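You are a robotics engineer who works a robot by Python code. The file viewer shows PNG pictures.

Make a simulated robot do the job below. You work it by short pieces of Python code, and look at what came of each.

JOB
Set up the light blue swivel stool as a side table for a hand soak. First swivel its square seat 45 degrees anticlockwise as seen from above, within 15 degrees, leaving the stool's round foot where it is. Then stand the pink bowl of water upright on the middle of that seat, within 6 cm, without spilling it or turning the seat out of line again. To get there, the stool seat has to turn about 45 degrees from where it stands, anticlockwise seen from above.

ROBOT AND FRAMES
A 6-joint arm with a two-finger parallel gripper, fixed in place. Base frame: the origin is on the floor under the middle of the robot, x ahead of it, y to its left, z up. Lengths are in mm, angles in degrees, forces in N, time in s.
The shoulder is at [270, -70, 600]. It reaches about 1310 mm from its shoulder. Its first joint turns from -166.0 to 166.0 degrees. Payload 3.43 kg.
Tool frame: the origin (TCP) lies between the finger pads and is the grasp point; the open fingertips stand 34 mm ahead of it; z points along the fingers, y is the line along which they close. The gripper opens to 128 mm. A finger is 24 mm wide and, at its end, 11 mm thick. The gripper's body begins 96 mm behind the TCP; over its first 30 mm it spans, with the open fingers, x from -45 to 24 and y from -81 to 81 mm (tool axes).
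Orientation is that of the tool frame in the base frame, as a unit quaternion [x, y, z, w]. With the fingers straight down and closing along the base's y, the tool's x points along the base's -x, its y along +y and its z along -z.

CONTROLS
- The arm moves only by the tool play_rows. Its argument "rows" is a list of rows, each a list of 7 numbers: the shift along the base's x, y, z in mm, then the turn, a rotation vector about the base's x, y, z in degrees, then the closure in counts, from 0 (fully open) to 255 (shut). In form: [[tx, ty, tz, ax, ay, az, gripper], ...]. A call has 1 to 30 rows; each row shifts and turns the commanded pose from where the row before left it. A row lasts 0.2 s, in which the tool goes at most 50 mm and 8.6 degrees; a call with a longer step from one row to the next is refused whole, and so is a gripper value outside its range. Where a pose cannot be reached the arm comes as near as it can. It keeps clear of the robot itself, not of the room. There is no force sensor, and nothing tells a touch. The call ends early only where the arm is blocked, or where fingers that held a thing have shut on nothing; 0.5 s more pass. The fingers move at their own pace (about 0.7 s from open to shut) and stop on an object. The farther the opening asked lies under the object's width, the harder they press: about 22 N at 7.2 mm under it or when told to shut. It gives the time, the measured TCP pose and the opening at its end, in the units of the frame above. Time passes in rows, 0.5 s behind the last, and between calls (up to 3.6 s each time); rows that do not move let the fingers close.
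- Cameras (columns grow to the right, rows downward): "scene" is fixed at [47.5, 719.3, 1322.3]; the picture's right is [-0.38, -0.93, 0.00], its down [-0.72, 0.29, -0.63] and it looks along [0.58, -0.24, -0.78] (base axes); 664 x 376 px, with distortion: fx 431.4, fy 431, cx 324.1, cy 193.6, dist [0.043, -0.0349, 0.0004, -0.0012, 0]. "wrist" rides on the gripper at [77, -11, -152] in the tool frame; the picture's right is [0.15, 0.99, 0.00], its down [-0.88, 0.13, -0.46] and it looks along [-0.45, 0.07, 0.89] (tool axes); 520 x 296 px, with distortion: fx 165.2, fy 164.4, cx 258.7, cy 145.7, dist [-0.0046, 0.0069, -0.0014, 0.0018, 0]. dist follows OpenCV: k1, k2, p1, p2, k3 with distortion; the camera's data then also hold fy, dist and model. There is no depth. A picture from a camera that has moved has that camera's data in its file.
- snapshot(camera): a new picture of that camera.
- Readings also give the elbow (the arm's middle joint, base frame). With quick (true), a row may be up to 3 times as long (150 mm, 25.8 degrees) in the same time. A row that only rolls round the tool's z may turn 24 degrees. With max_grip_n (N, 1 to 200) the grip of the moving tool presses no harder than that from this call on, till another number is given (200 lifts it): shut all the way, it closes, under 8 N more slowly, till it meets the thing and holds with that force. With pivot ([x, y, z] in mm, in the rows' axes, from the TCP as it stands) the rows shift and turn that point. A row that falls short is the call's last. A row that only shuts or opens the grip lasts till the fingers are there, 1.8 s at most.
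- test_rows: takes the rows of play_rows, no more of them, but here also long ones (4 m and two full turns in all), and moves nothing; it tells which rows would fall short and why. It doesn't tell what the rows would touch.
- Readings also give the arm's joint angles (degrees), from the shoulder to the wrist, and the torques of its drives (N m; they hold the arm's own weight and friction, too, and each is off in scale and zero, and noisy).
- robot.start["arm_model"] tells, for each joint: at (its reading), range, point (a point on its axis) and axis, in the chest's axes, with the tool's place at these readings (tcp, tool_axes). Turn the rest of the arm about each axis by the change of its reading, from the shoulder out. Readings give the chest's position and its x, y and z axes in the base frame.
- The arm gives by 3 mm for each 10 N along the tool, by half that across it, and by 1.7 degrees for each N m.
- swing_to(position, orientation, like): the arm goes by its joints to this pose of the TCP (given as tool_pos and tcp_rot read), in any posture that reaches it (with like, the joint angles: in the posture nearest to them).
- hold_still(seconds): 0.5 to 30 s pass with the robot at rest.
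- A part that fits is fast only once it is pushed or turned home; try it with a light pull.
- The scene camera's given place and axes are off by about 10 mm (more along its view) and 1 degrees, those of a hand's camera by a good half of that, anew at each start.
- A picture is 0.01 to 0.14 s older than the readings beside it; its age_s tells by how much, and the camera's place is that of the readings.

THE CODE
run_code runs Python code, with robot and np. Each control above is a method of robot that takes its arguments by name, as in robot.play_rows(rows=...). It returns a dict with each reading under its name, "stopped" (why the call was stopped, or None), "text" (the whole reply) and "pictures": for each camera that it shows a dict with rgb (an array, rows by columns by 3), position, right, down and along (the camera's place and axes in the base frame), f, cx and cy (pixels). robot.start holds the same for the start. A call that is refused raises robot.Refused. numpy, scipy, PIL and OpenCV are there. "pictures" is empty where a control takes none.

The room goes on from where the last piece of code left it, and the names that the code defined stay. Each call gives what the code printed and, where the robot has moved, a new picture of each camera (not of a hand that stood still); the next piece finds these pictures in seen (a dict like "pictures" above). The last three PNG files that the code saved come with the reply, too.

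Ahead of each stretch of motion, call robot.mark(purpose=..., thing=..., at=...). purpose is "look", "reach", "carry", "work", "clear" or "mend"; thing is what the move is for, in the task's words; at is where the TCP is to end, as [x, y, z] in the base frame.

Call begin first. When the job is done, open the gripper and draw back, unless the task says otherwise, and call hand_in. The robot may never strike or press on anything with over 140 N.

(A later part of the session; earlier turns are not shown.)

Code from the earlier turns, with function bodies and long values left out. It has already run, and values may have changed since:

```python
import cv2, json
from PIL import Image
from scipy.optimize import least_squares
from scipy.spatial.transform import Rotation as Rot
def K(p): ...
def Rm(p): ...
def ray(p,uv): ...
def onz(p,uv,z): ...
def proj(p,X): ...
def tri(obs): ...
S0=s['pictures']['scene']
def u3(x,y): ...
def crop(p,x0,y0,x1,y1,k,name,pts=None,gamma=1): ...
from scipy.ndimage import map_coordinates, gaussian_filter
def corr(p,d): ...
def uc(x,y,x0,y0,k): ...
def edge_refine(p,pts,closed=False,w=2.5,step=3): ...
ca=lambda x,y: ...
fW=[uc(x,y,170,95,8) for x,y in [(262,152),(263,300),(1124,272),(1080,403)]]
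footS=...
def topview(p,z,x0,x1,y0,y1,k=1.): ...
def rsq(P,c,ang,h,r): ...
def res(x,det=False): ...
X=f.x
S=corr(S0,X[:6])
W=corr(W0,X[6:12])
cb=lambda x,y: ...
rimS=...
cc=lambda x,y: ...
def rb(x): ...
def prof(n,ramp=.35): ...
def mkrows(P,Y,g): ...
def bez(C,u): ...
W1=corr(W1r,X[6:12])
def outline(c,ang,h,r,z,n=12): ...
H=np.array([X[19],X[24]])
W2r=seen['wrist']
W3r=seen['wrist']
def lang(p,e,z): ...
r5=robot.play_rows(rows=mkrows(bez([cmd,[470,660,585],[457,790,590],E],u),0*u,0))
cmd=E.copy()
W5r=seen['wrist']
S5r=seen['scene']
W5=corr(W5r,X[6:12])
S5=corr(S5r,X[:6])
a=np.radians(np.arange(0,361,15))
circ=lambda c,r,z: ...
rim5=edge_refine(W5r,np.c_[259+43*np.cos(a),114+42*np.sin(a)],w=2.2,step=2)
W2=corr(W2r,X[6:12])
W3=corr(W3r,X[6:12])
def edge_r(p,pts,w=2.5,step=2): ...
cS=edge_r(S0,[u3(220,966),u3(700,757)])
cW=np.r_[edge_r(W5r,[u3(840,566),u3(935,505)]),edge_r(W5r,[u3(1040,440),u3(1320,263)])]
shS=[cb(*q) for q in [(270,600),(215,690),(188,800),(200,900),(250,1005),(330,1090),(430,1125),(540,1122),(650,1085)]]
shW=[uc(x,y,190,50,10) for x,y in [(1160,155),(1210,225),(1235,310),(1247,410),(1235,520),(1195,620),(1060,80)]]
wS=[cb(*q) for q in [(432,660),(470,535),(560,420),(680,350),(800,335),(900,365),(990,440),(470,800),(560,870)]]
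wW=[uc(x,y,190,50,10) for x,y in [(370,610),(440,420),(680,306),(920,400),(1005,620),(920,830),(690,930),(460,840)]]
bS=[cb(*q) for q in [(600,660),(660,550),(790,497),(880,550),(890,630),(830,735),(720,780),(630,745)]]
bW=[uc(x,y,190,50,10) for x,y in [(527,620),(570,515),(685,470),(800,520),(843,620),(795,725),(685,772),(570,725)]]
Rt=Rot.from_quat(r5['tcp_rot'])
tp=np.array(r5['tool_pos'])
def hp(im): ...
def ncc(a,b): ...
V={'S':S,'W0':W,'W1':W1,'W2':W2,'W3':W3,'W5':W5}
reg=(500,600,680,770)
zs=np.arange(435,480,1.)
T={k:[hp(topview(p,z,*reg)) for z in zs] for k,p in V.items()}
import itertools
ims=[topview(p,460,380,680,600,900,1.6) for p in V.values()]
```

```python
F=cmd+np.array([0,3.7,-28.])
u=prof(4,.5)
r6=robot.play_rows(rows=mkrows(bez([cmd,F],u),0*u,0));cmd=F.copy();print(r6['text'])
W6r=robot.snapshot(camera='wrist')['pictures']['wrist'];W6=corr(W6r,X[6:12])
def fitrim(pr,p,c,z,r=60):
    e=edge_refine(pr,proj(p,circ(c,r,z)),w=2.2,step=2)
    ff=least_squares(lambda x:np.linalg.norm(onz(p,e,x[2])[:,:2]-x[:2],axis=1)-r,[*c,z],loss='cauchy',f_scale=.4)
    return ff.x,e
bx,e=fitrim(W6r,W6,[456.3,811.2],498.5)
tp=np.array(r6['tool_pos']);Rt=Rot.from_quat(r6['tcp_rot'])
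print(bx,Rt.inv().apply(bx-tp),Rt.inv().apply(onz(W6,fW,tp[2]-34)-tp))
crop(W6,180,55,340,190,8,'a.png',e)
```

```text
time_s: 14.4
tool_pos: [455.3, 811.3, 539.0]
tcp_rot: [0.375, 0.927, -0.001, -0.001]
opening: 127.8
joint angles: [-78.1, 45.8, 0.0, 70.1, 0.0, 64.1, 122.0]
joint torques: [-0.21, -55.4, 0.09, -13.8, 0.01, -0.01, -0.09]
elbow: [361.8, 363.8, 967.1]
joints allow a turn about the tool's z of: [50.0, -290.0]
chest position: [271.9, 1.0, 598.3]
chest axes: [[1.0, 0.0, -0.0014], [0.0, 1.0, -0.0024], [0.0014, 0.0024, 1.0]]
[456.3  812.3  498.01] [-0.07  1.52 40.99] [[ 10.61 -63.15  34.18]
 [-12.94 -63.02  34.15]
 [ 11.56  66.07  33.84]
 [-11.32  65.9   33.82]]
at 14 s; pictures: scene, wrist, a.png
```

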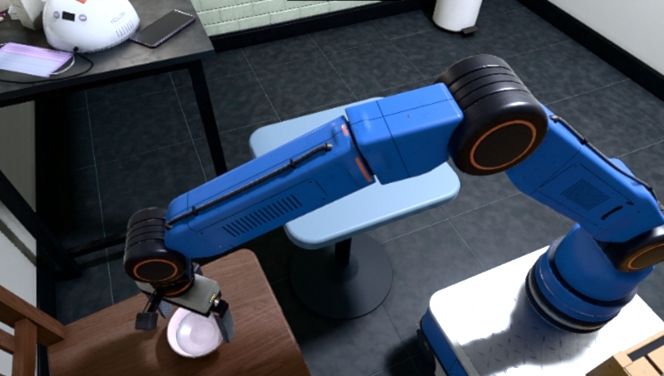

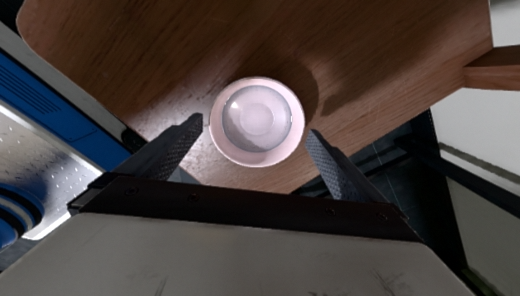

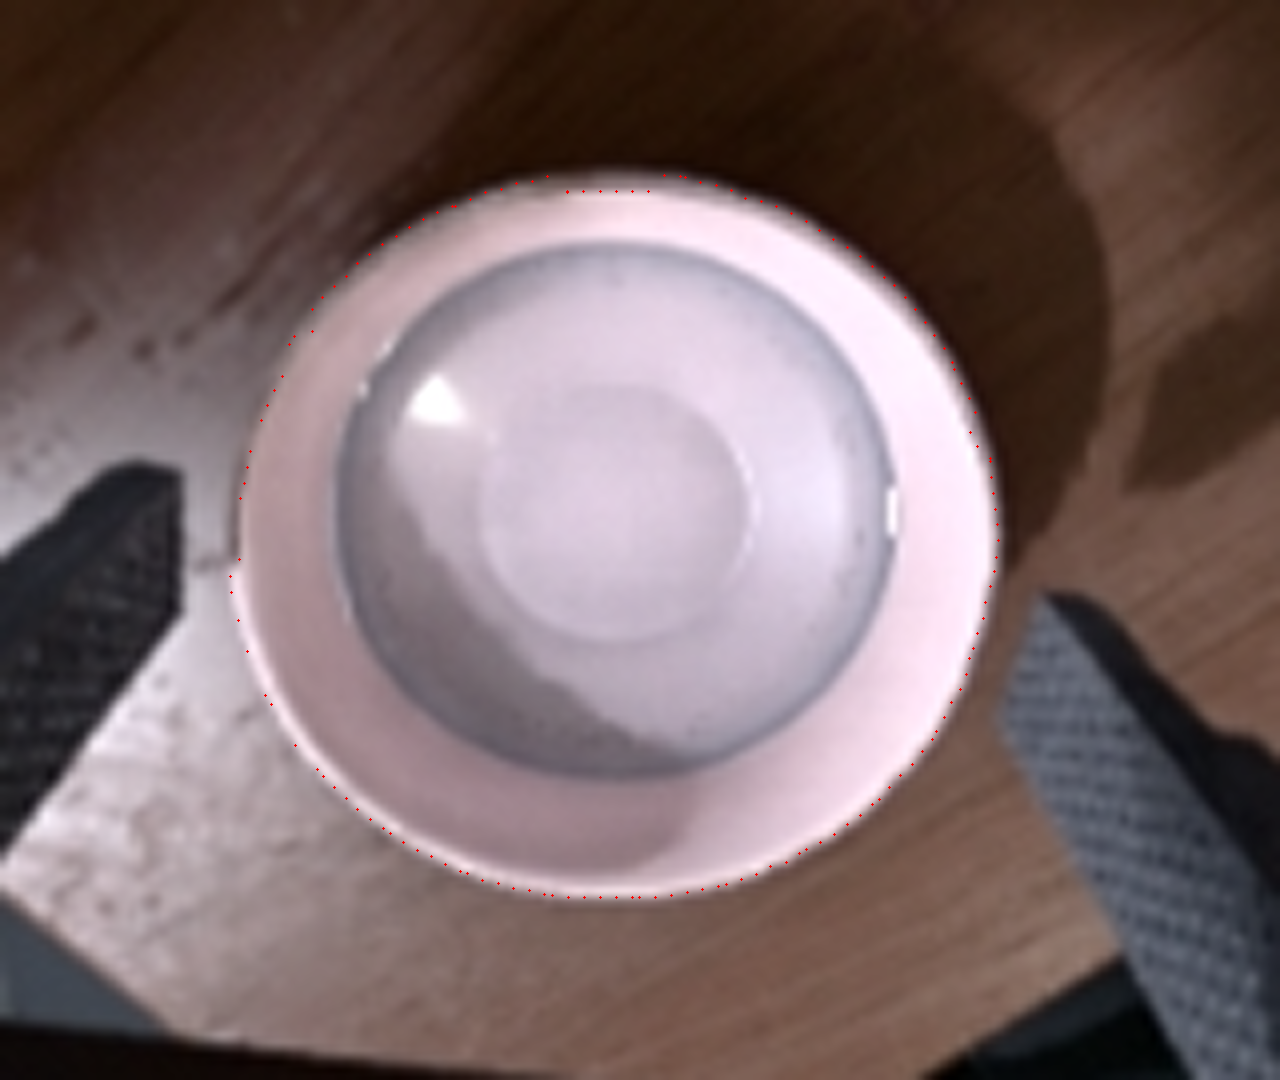

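```python
G=cmd+np.array([0,0,-42.])
u=prof(5,.5)
r7=robot.play_rows(rows=mkrows(bez([cmd,G],u),0*u,0));cmd=G.copy()
r7=robot.play_rows(rows=[[0,0,0,0,0,0,255]],max_grip_n=20);print(r7['text'],r7['stopped'])
```

```text
time_s: 17.1
tool_pos: [455.4, 812.2, 497.0]
tcp_rot: [0.373, 0.928, 0.002, -0.002]
opening: 119.0
joint angles: [-78.1, 47.5, 0.0, 72.1, 0.0, 60.1, 122.0]
joint torques: [0.11, -57.64, 0.44, -14.74, 0.1, 0.06, -0.15]
elbow: [361.9, 375.2, 953.3]
joints allow a turn about the tool's z of: [50.0, -290.0]
chest position: [270.8, 1.5, 598.8]
chest axes: [[1.0, 0.0, -0.0014], [0.0, 1.0, -0.0025], [0.0014, 0.0025, 1.0]] None
at 17 s; pictures: scene, wrist
```

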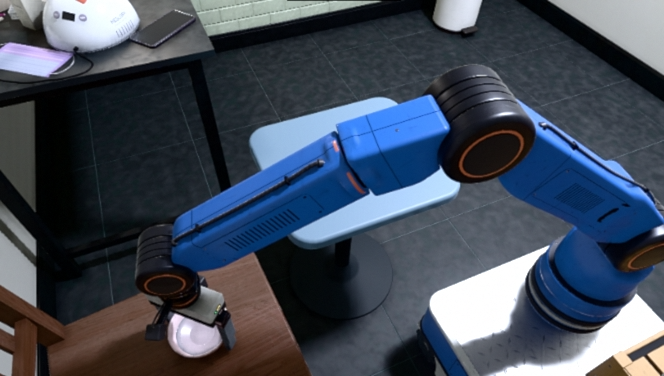

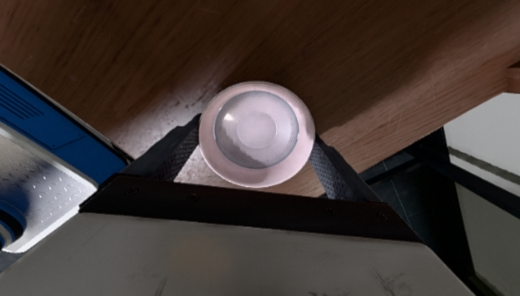

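```python
W7r=seen['wrist'];W7=corr(W7r,X[6:12])
bx7,e7=fitrim(W7r,W7,[456.3,812.3],498)
tp=np.array(r7['tool_pos']);Rt=Rot.from_quat(r7['tcp_rot']);print(bx7,Rt.inv().apply(bx7-tp))
robot.mark(purpose="carry",thing="pink bowl of water",at=[711,363,602])
u=prof(5,.5);Hh=cmd+[0,0,35.]
r8=robot.play_rows(rows=mkrows(bez([cmd,Hh],u),0*u,255));cmd=Hh.copy();print(r8['text'],r8['stopped'])
W8r=robot.snapshot(camera='wrist')['pictures']['wrist'];W8=corr(W8r,X[6:12])
tp=np.array(r8['tool_pos']);Rt=Rot.from_quat(r8['tcp_rot'])
bx8,e8=fitrim(W8r,W8,tp[:2]+[1,1],tp[2]+1);print(bx8,Rt.inv().apply(bx8-tp))
crop(W7,180,65,340,200,5,'a.png',e7);crop(W8,180,65,340,200,5,'b.png',e7)
```

```text
[455.9  812.08 497.64] [-0.44  0.26 -0.64]
time_s: 18.6
tool_pos: [455.7, 812.6, 533.6]
tcp_rot: [0.373, 0.928, 0.002, -0.002]
opening: 119.0
joint angles: [-78.1, 46.0, 0.0, 70.6, 0.1, 63.1, 122.0]
joint torques: [0.17, -57.73, -0.2, -15.5, 0.03, -0.01, -0.14]
elbow: [361.6, 364.3, 964.6]
joints allow a turn about the tool's z of: [50.0, -290.0]
chest position: [270.8, 1.5, 598.8]
chest axes: [[1.0, 0.0, -0.0014], [0.0, 1.0, -0.0025], [0.0014, 0.0025, 1.0]] None
[456.47 811.68 534.67] [-1.19 -0.13 -1.08]
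at 19 s; pictures: scene, wrist, a.png, b.png
```

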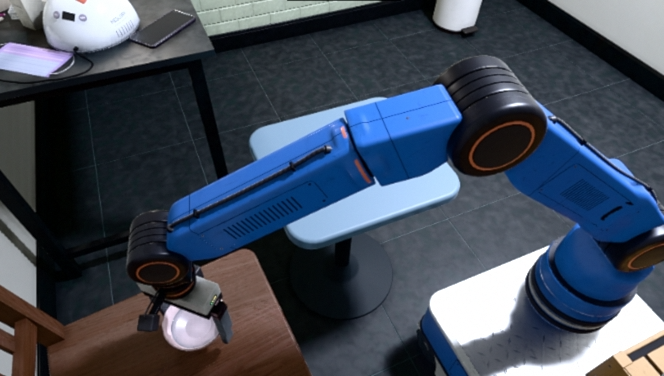

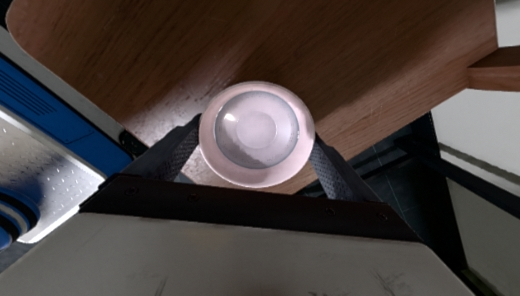

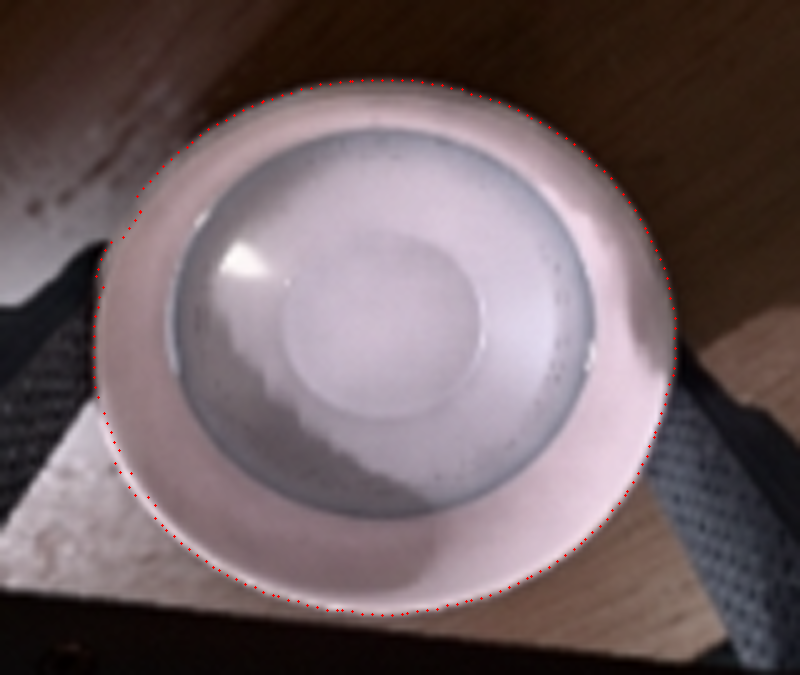

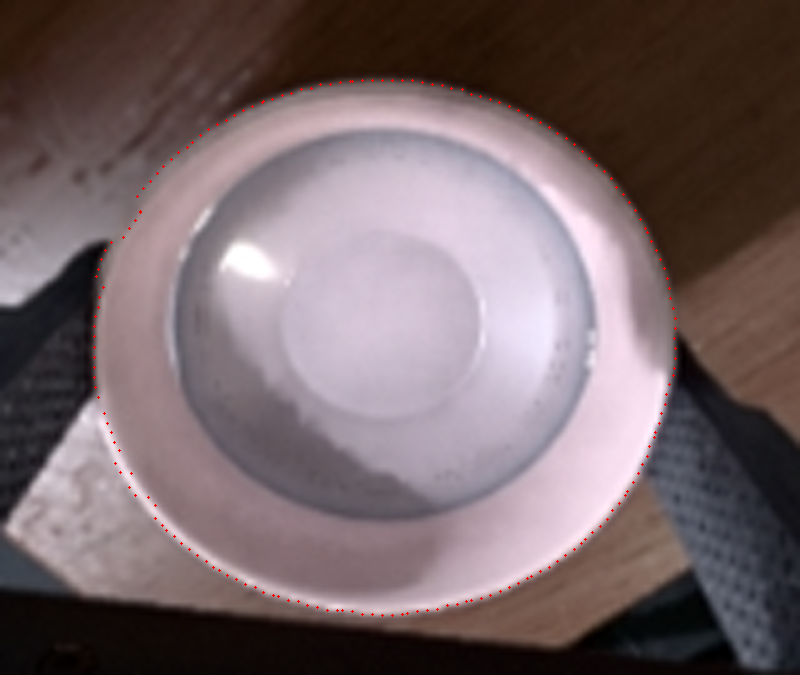

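```python
I=np.array([711.5,363.5,620.])
u=prof(26,.38)
P=bez([cmd,[457,812,715],[700,383,700],I],u)
d=rsq(P,X[16:18],89.6,H,X[20])
print(np.c_[d,P[:,2]-45.5-557][d<130][:6]);assert (P[d<100,2]-45.5-557)[:5].min()>30
rows=mkrows(P,0*u,255);print(np.linalg.norm(np.array(rows)[:,:3],axis=1).max())
r9=robot.play_rows(rows=rows);cmd=I.copy();print(r9['text'],r9['stopped'])
```

```text
[[129.06  49.48]
 [ 94.43  58.99]
 [ 59.91  65.85]
 [ 26.64  70.46]
 [ -5.34  73.11]
 [-37.39  73.91]]
36.99616713202073
time_s: 24.0
tool_pos: [710.8, 362.5, 621.5]
tcp_rot: [0.374, 0.928, 0.0, 0.0]
opening: 119.0
joint angles: [-44.5, 16.1, 0.0, 111.4, -0.1, 52.5, 88.5]
joint torques: [-0.05, -32.05, 0.14, -13.47, 0.1, 0.02, -0.21]
elbow: [411.7, 71.8, 1136.8]
joints allow a turn about the tool's z of: [80.0, -260.0]
chest position: [271.3, -0.2, 598.2]
chest axes: [[1.0, -0.0001, -0.0017], [0.0001, 1.0, -0.0006], [0.0017, 0.0006, 1.0]] None
at 24 s; pictures: scene, wrist
```

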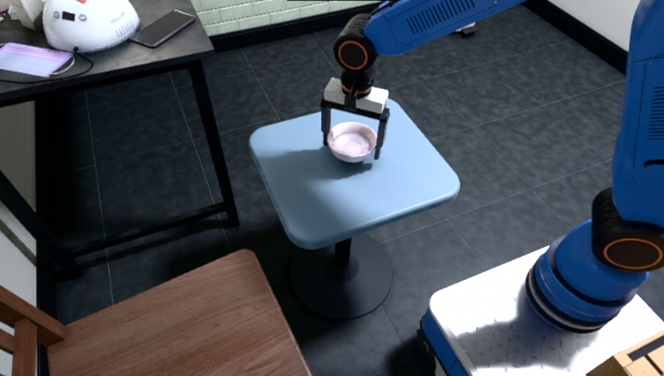

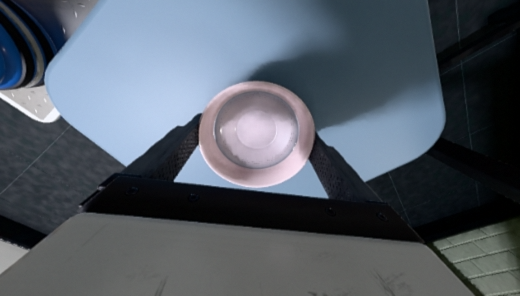

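```python
W9r=seen['wrist'];S9r=seen['scene'];W9=corr(W9r,X[6:12]);S9=corr(S9r,X[:6])
O=proj(W9,outline(X[16:18],89.6,H,X[20],553))
def vis(q): return (q[:,1]>3)&(((q[:,0]<118)&(q[:,1]<160))|((q[:,0]>372)&(q[:,1]<180)))
es=[]
for i in range(len(O)-1):
    if vis(O[i:i+2]).all() and np.linalg.norm(O[i]-O[i+1])>.1:
        e=edge_refine(W9r,O[i:i+2],w=4)
        if len(e): es.append(e)
es=np.vstack(es)
ff=least_squares(lambda x:rsq(onz(W9,es,x[3]-3),x[:2],x[2],H-2,X[20]),[711,363,90,557],loss='soft_l1');print(ff.x,ff.fun.std())
crop(S9,300,90,410,190,10,'a.png');crop(W9,0,0,520,296,3,'b.png',np.r_[es,e7])
```

```text
[711.63 362.93  89.88 558.52] 0.6989084148151046
at 24 s; pictures: a.png, b.png
```

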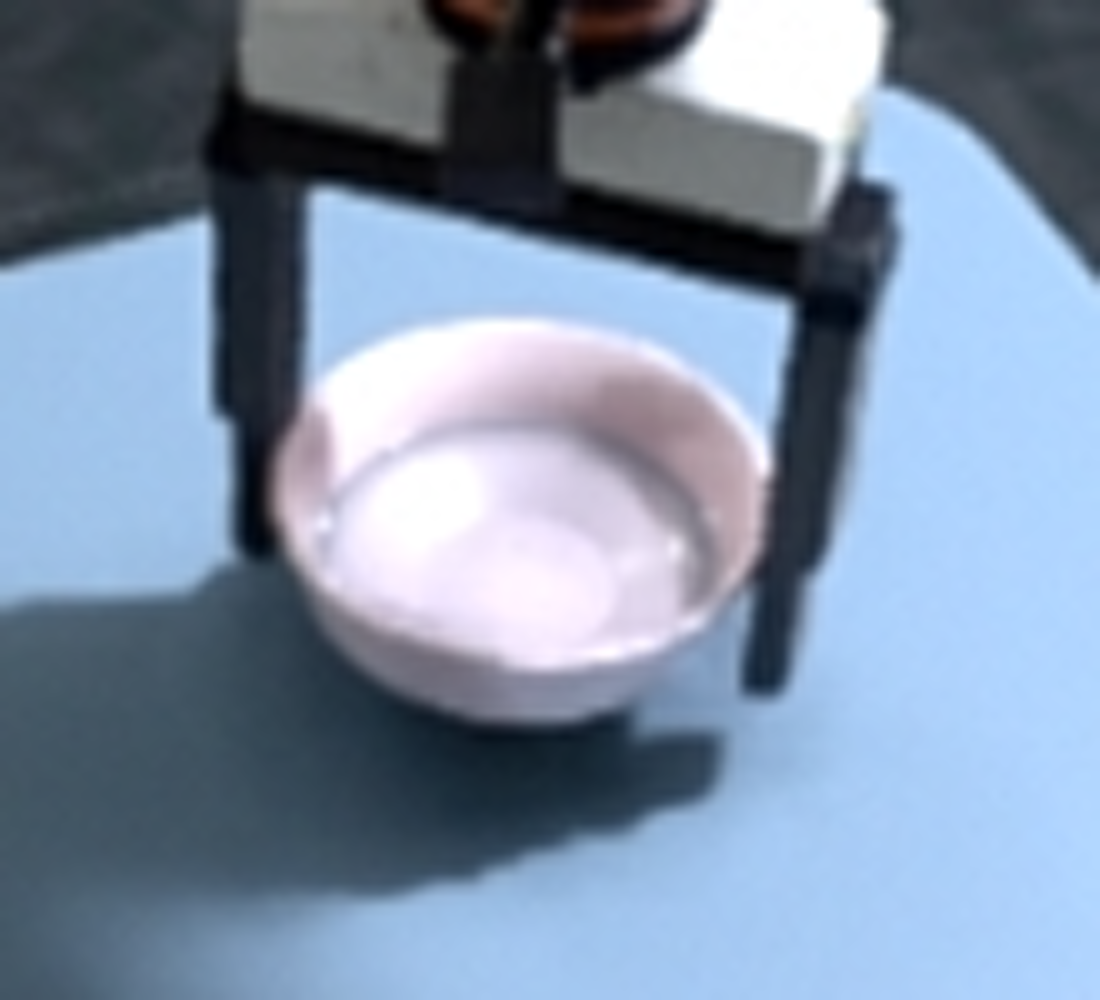

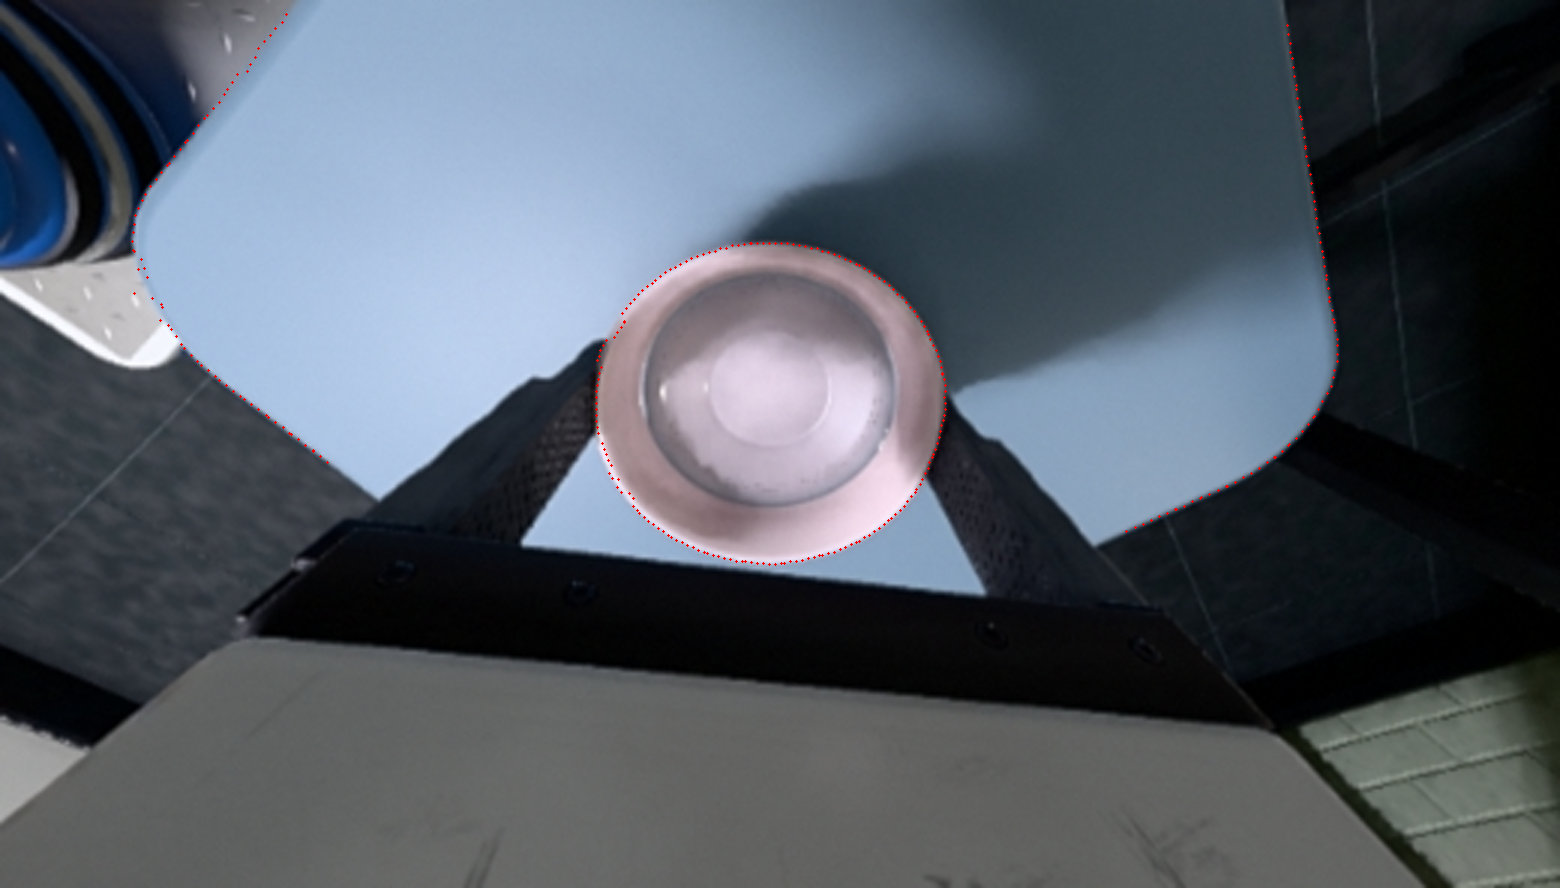

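```python
dz=[-2.5,-5,-5,-3.5,-2.5,-1.5,-1]
r10=robot.play_rows(rows=[[0,0,d,0,0,0,255] for d in dz]);cmd=cmd+[0,0,sum(dz)];print(r10['text'],r10['stopped'],cmd)
S10=robot.snapshot(camera='scene');print(S10.get('joint torques'))
crop(S10['pictures']['scene'],300,90,410,190,10,'a.png')
```

```text
time_s: 25.9
tool_pos: [711.1, 362.8, 600.6]
tcp_rot: [0.374, 0.928, -0.001, -0.001]
opening: 119.0
joint angles: [-44.5, 17.4, 0.0, 112.4, -0.1, 50.3, 88.5]
joint torques: [-0.16, -33.66, -0.29, -13.52, -0.07, -0.02, -0.18]
elbow: [421.3, 77.7, 1132.1]
joints allow a turn about the tool's z of: [80.0, -260.0]
chest position: [271.3, -0.1, 598.2]
chest axes: [[1.0, 0.0, -0.0017], [0.0, 1.0, -0.0007], [0.0017, 0.0007, 1.0]] None [711.5 363.5 599. ]
None
at 26 s; pictures: scene, wrist, a.png
```

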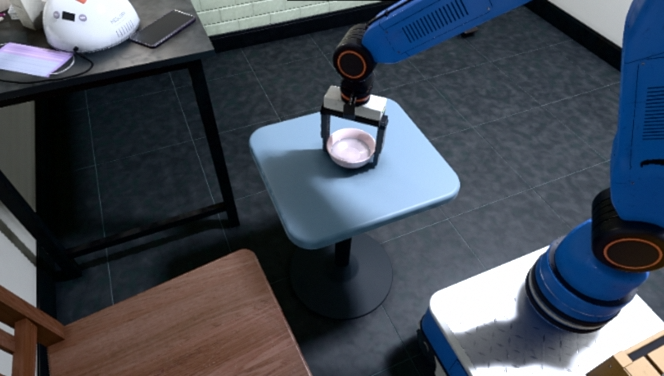

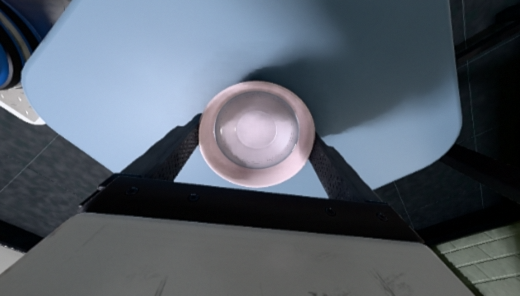

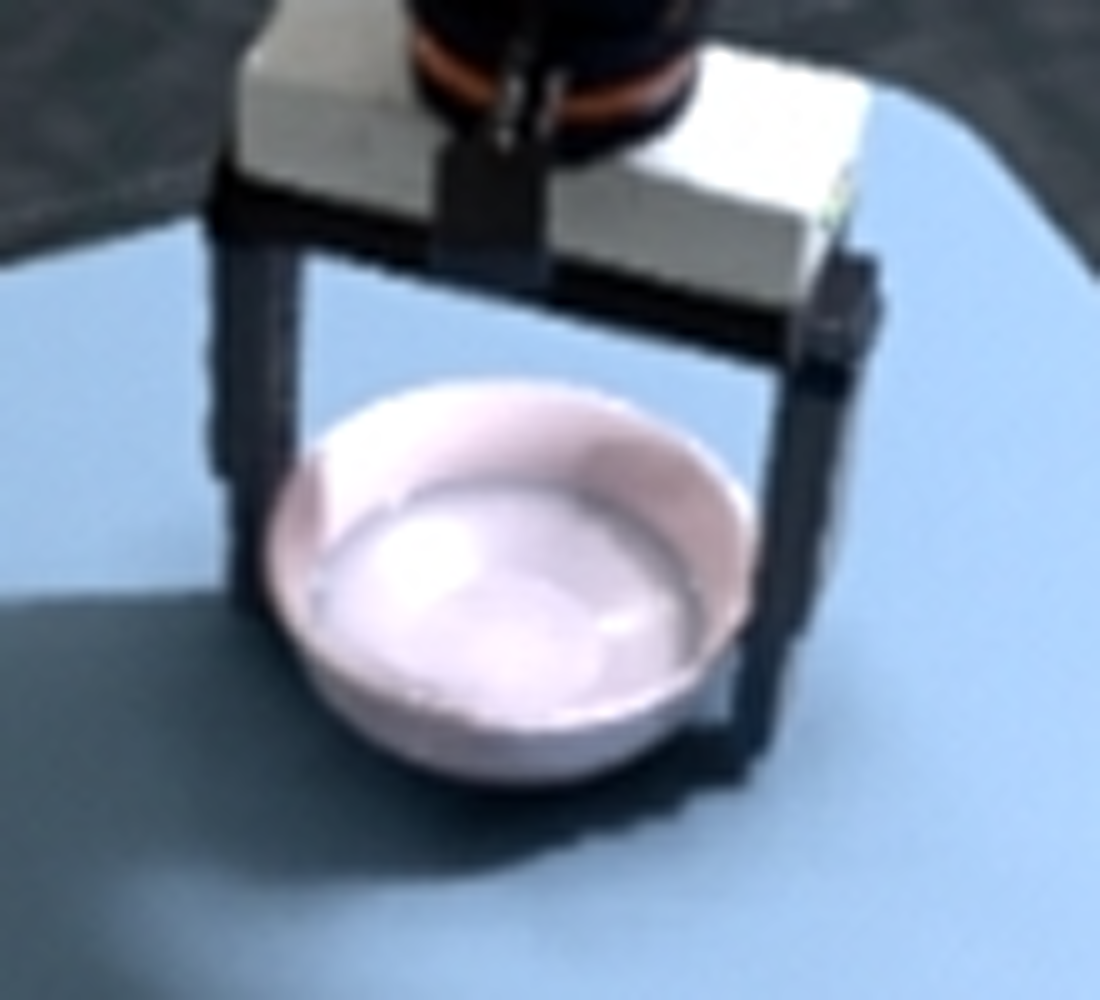

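```python
V={'S':S,'S9':S9,'W5':W5,'W6':W6,'W7':W7,'W8':W8}
zs=np.arange(440,475,1.)
for reg in [(250,380,660,900),(330,520,900,1030),(380,470,660,740)]:
    T={k:[hp(topview(p,z,*reg)) for z in zs] for k,p in V.items() if k[0]=='W'}
    o=[]
    for a_,b_ in [('W5','W7'),('W6','W7'),('W8','W7'),('W5','W8')]:
        c=np.array([ncc(x,y) for x,y in zip(T[a_],T[b_])]);o.append((a_,b_,float(zs[c.argmax()]),round(float(c.max()),2)))
    print(reg,o)
W10r=seen['wrist']
for nm,w in(('7',W7r),('8',W8r),('9',W9r),('10',W10r)):
    e=edge_refine(w,np.r_[e7[::6],e7[:1]],w=1.5,step=1.5);print(nm,cv2.fitEllipse(e.astype(np.float32)))
```

```text
(250, 380, 660, 900) [('W5', 'W7', 443.0, 0.02), ('W6', 'W7', 445.0, -0.14), ('W8', 'W7', 440.0, -0.2), ('W5', 'W8', 441.0, -0.18)]
(330, 520, 900, 1030) [('W5', 'W7', 455.0, -0.04), ('W6', 'W7', 455.0, -0.2), ('W8', 'W7', 451.0, -0.27), ('W5', 'W8', 471.0, -0.25)]
(380, 470, 660, 740) [('W5', 'W7', 440.0, 0.15), ('W6', 'W7', 447.0, -0.05), ('W8', 'W7', 474.0, 0.63), ('W5', 'W8', 441.0, 0.01)]
7 ((256.115234375, 133.9059295654297), (107.07848358154297, 116.42481994628906), 89.02864074707031)
8 ((256.13665771484375, 133.9346923828125), (107.07050323486328, 116.33003234863281), 88.6792984008789)
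9 ((256.2271423339844, 133.80506896972656), (106.82836151123047, 115.97845458984375), 89.64337921142578)
10 ((256.2370300292969, 133.77264404296875), (106.81527709960938, 116.01531982421875), 89.9599838256836)
at 26 s; pictures: none, as the robot has not moved
```

```python
V={'S9':S9,'W0':W,'W1':W1,'W2':W2,'W3':W3,'W5':W5,'W6':W6,'W7':W7,'W8':W8}
def inside(k,reg):
    p=V[k];q=proj(p,[[x,y,z] for x in reg[:2] for y in reg[2:] for z in (442,470)])
    h,w=p['rgb'].shape[:2]
    ok=(q[:,0]>1).all() and (q[:,0]<w-2).all() and (q[:,1]>1).all() and (q[:,1]<(h-2 if k[0]=='S' else 125)).all()
    if k in('W5','W6','W7','W8'):
        ok=ok and (q[:,1].max()<72 or q[:,0].max()<190 or q[:,0].min()>320)
    return ok
zs=np.arange(442,471,1.)
for x0 in range(260,560,50):
  for y0 in range(660,1020,50):
    reg=(x0,x0+70,y0,y0+70)
    ks=[k for k in V if inside(k,reg)]
    T={k:[hp(topview(V[k],z,*reg)) for z in zs] for k in ks}
    o=[]
    for a_,b_ in itertools.combinations(ks,2):
        if np.linalg.norm(V[a_]['position']-V[b_]['position'])<60: continue
        c=np.array([ncc(x,y) for x,y in zip(T[a_],T[b_])])
        if c.max()>.5 and c.max()-c.min()>.25: o.append(f"{a_}-{b_}:{zs[c.argmax()]:.0f}({c.max():.2f})")
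    if o: print(x0+35,y0+35,*o)
```

```text
495 695 S9-W1:453(0.85)
545 695 S9-W0:453(0.87) S9-W1:452(0.75) S9-W3:457(0.81) W0-W1:452(0.83) W0-W3:451(0.80) W1-W3:451(0.78)
545 745 S9-W0:453(0.79)
545 795 S9-W0:453(0.67)
545 995 S9-W5:464(0.84)
545 1045 S9-W5:468(0.68) S9-W8:466(0.75)
at 26 s; pictures: none, as the robot has not moved
```

```python
dz=[-1.5,-1.5,-1]
r11=robot.play_rows(rows=[[0,0,d,0,0,0,255] for d in dz]);cmd=cmd+[0,0,sum(dz)];print(r11['text'],r11['stopped'],cmd)
S11=robot.snapshot(camera='scene')
crop(S11['pictures']['scene'],300,90,410,190,10,'a.png')
```

```text
time_s: 26.8
tool_pos: [711.1, 362.9, 600.6]
tcp_rot: [0.374, 0.928, -0.001, -0.001]
opening: 119.0
joint angles: [-44.5, 17.4, 0.0, 112.3, -0.1, 50.3, 88.5]
joint torques: [-1.04, -25.87, 0.12, -7.52, 0.22, 0.17, -0.14]
elbow: [423.8, 80.5, 1133.0]
joints allow a turn about the tool's z of: [80.0, -260.0]
chest position: [271.1, -0.2, 598.3]
chest axes: [[1.0, 0.0, -0.0014], [0.0, 1.0, -0.0004], [0.0014, 0.0004, 1.0]] None [711.5 363.5 595. ]
at 27 s; pictures: scene, wrist, a.png
```

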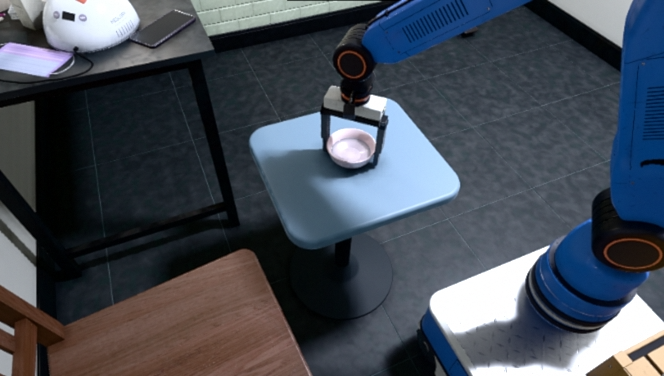

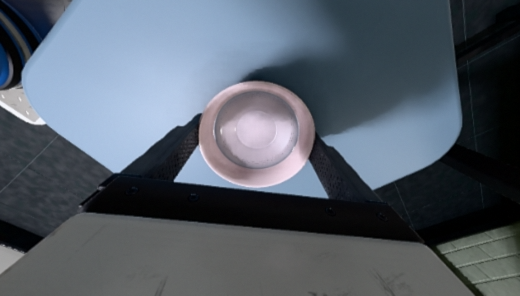

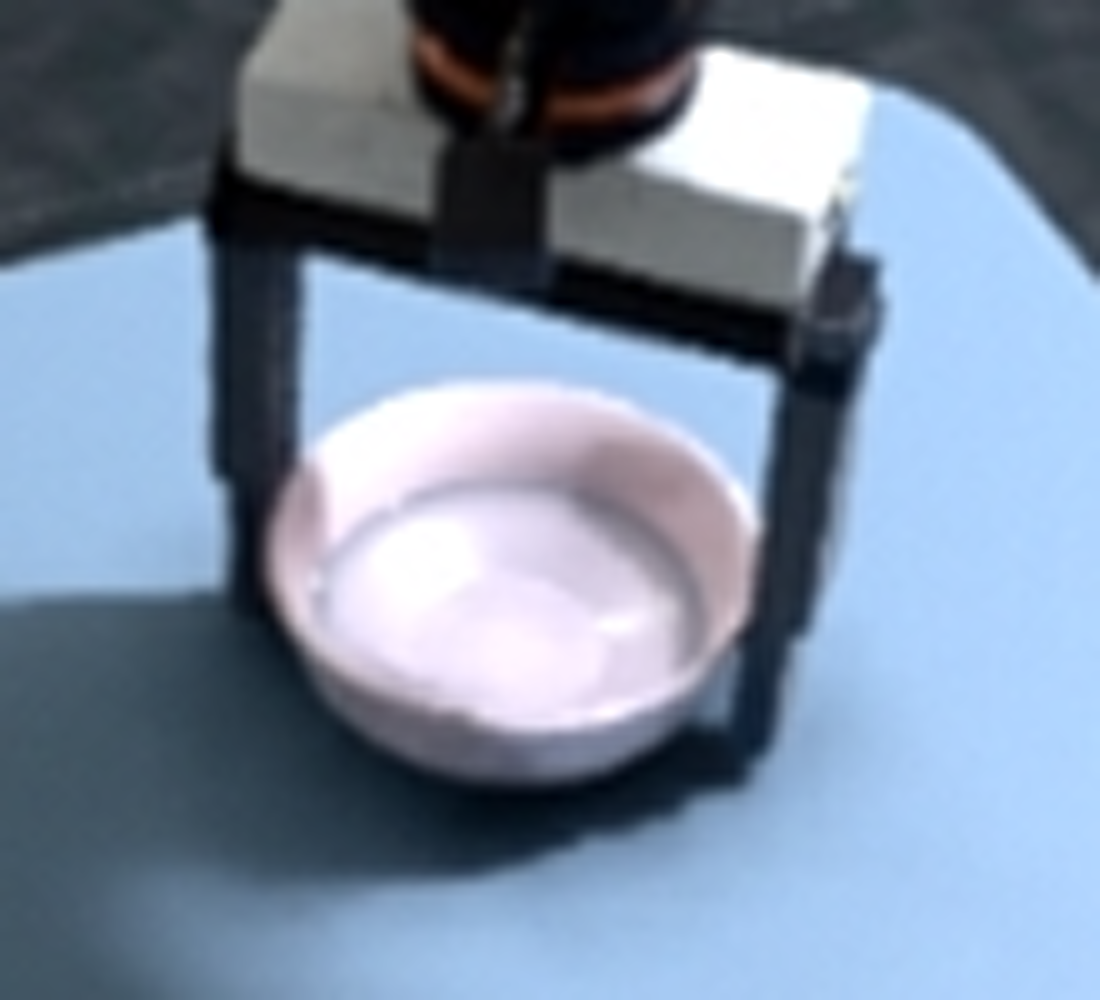

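```python
J=cmd+[0,0,175.]
robot.mark(purpose="clear",thing="pink bowl of water",at=[float(v) for v in J])
r12=robot.play_rows(rows=[[0,0,0,0,0,0,0]]);print(r12['opening'],r12['tool_pos'])
assert r12['opening']>126
u=prof(10,.5)
r13=robot.play_rows(rows=mkrows(bez([cmd,J],u),0*u,0));cmd=J.copy();print(r13['text'],r13['stopped'])
```

```text
127.9 [711.3, 363.3, 596.7]
time_s: 30.7
tool_pos: [709.8, 363.4, 771.5]
tcp_rot: [0.373, 0.928, -0.002, 0.0]
opening: 127.9
joint angles: [-44.6, 10.2, 0.0, 100.6, -0.1, 69.4, 88.6]
joint torques: [0.05, -27.57, 0.23, -14.66, 0.04, 0.04, -0.18]
elbow: [375.1, 33.9, 1154.2]
joints allow a turn about the tool's z of: [80.0, -260.0]
chest position: [271.2, -0.2, 598.3]
chest axes: [[1.0, 0.0, -0.0016], [0.0, 1.0, -0.0005], [0.0016, 0.0005, 1.0]] None
at 31 s; pictures: scene, wrist
```

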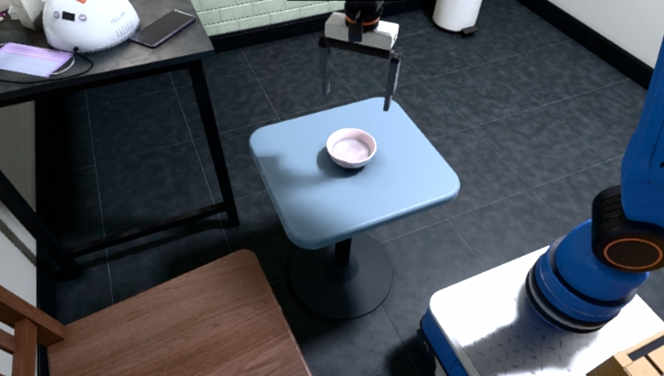

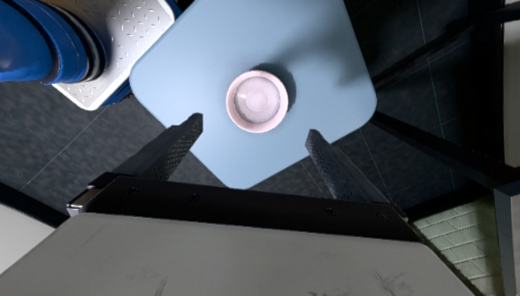

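```python
Sfr=seen['scene'];Wfr=seen['wrist'];Sf=corr(Sfr,X[:6]);Wf=corr(Wfr,X[6:12])
print('turn',lang(Sf,edge_refine(Sfr,[(402,108),(455,173)],w=3.5),555)[0]-90-X[18],lang(Sf,edge_refine(Sfr,[(263,127),(365,99)],w=3.5),555)[0]-X[18])
q=dict(Wfr);q['rgb']=Wfr['rgb'][:,:,::-1]
bf,e=fitrim(q,Wf,[711,363],601);print('bowl',bf,'offset',np.linalg.norm(bf[:2]-X[16:18]))
crop(Wf,210,55,310,145,9,'a.png',proj(Wf,circ(bf,47.9,bf[2]-19.5)))
Image.fromarray(cv2.resize(np.clip(np.abs(Sfr['rgb'].astype(int)-S0['rgb'])*3,0,255).astype(np.uint8),None,fx=2,fy=2)).save('b.png')
crop(Sf,0,0,664,376,2,'c.png',footS,gamma=.7)
```

```text
turn 44.73578959451468 44.82282789493308
bowl [710.51 362.76 603.46] offset 0.8275227190490062
at 31 s; pictures: a.png, b.png, c.png
```

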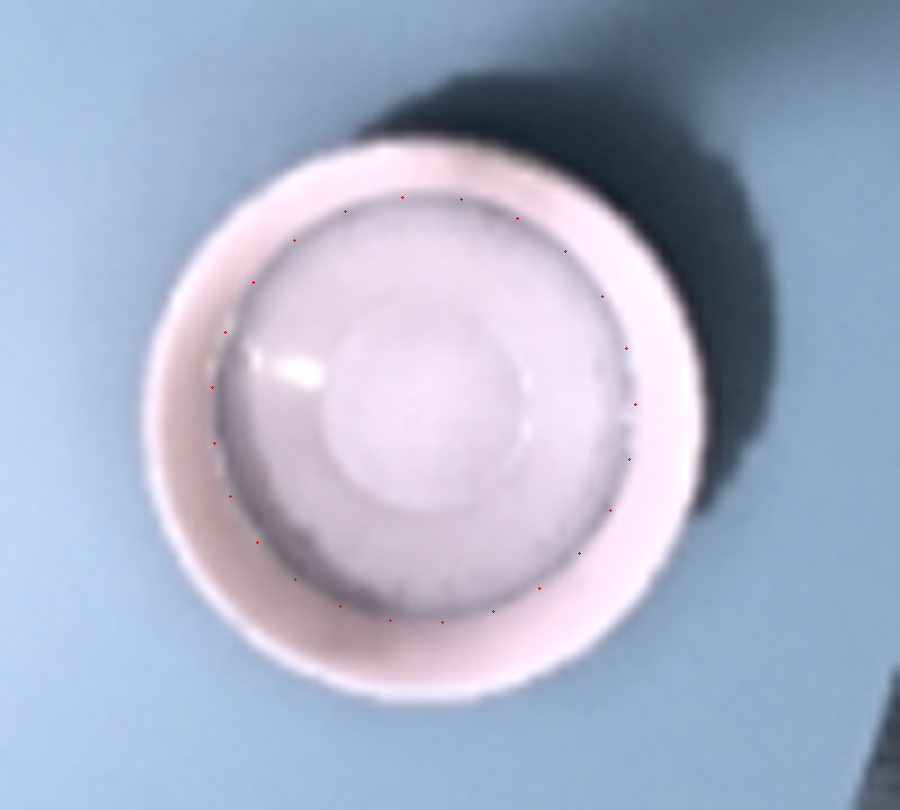

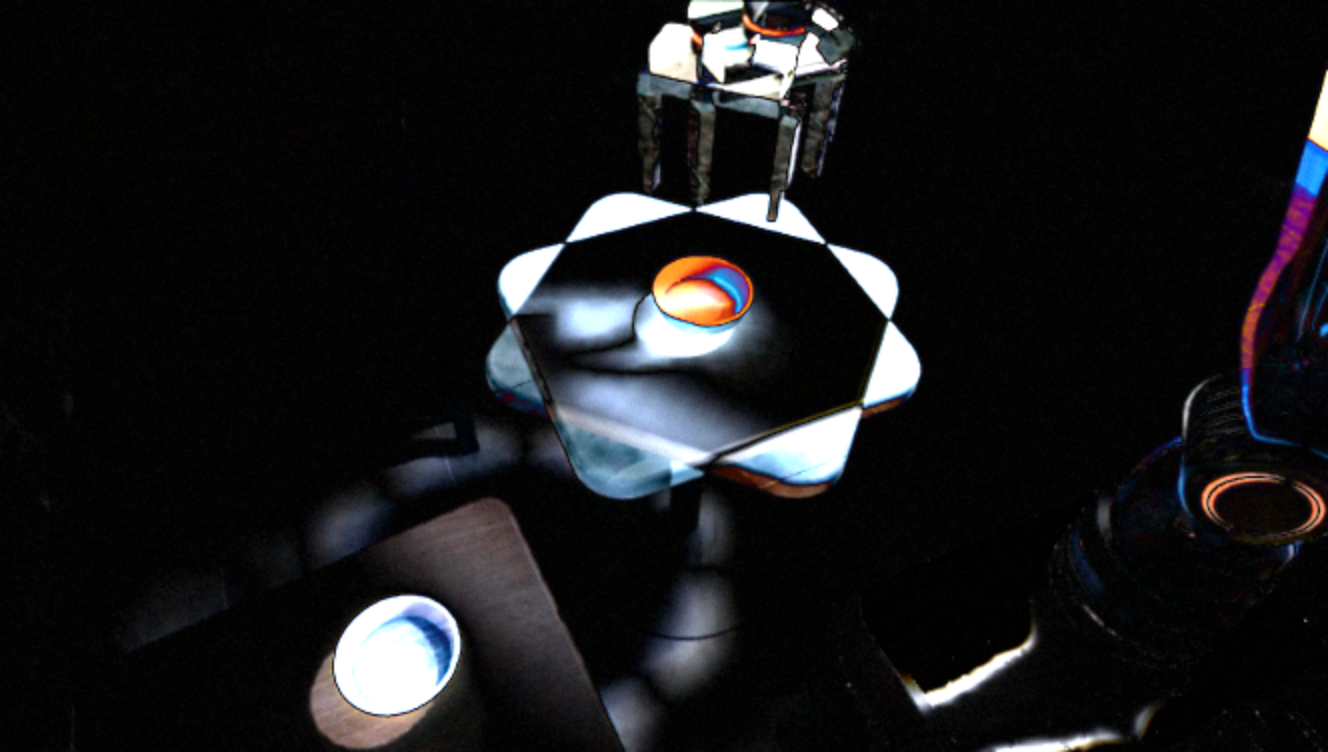

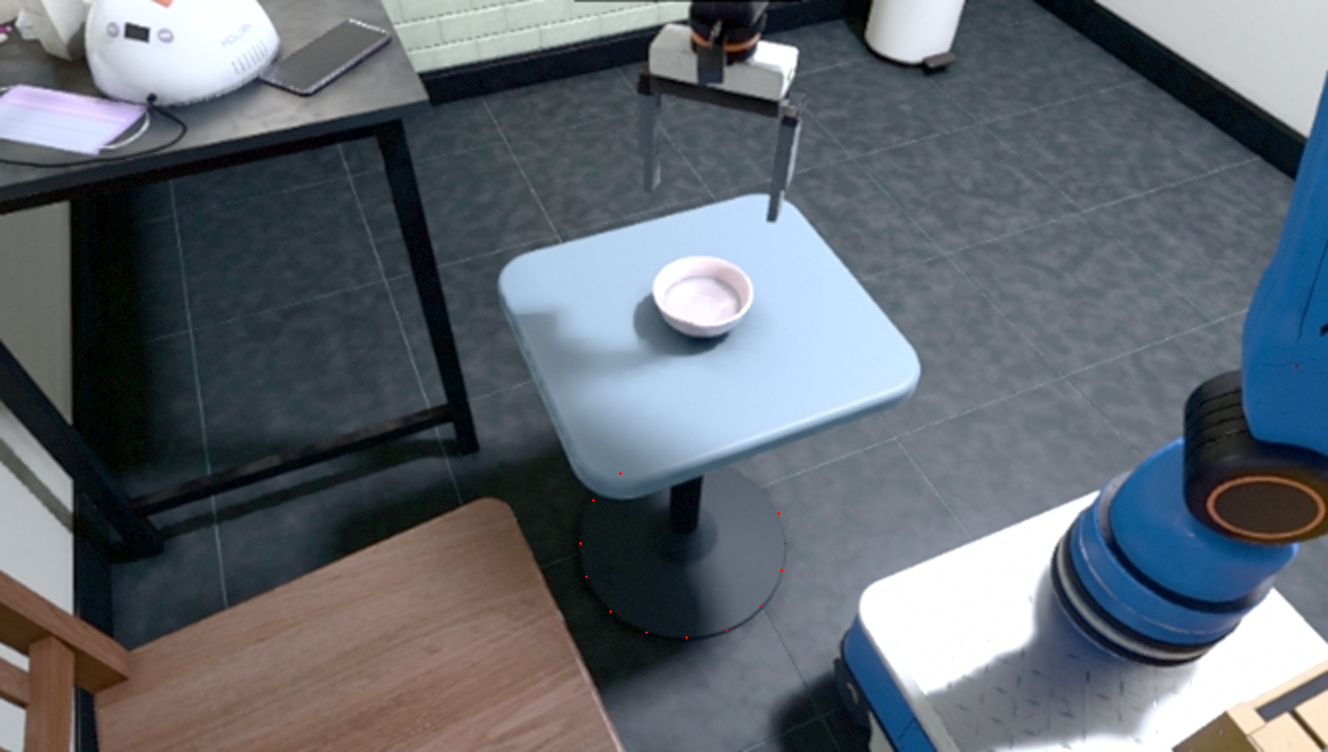

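Request:
hand_in()

```text
Handed in.
```

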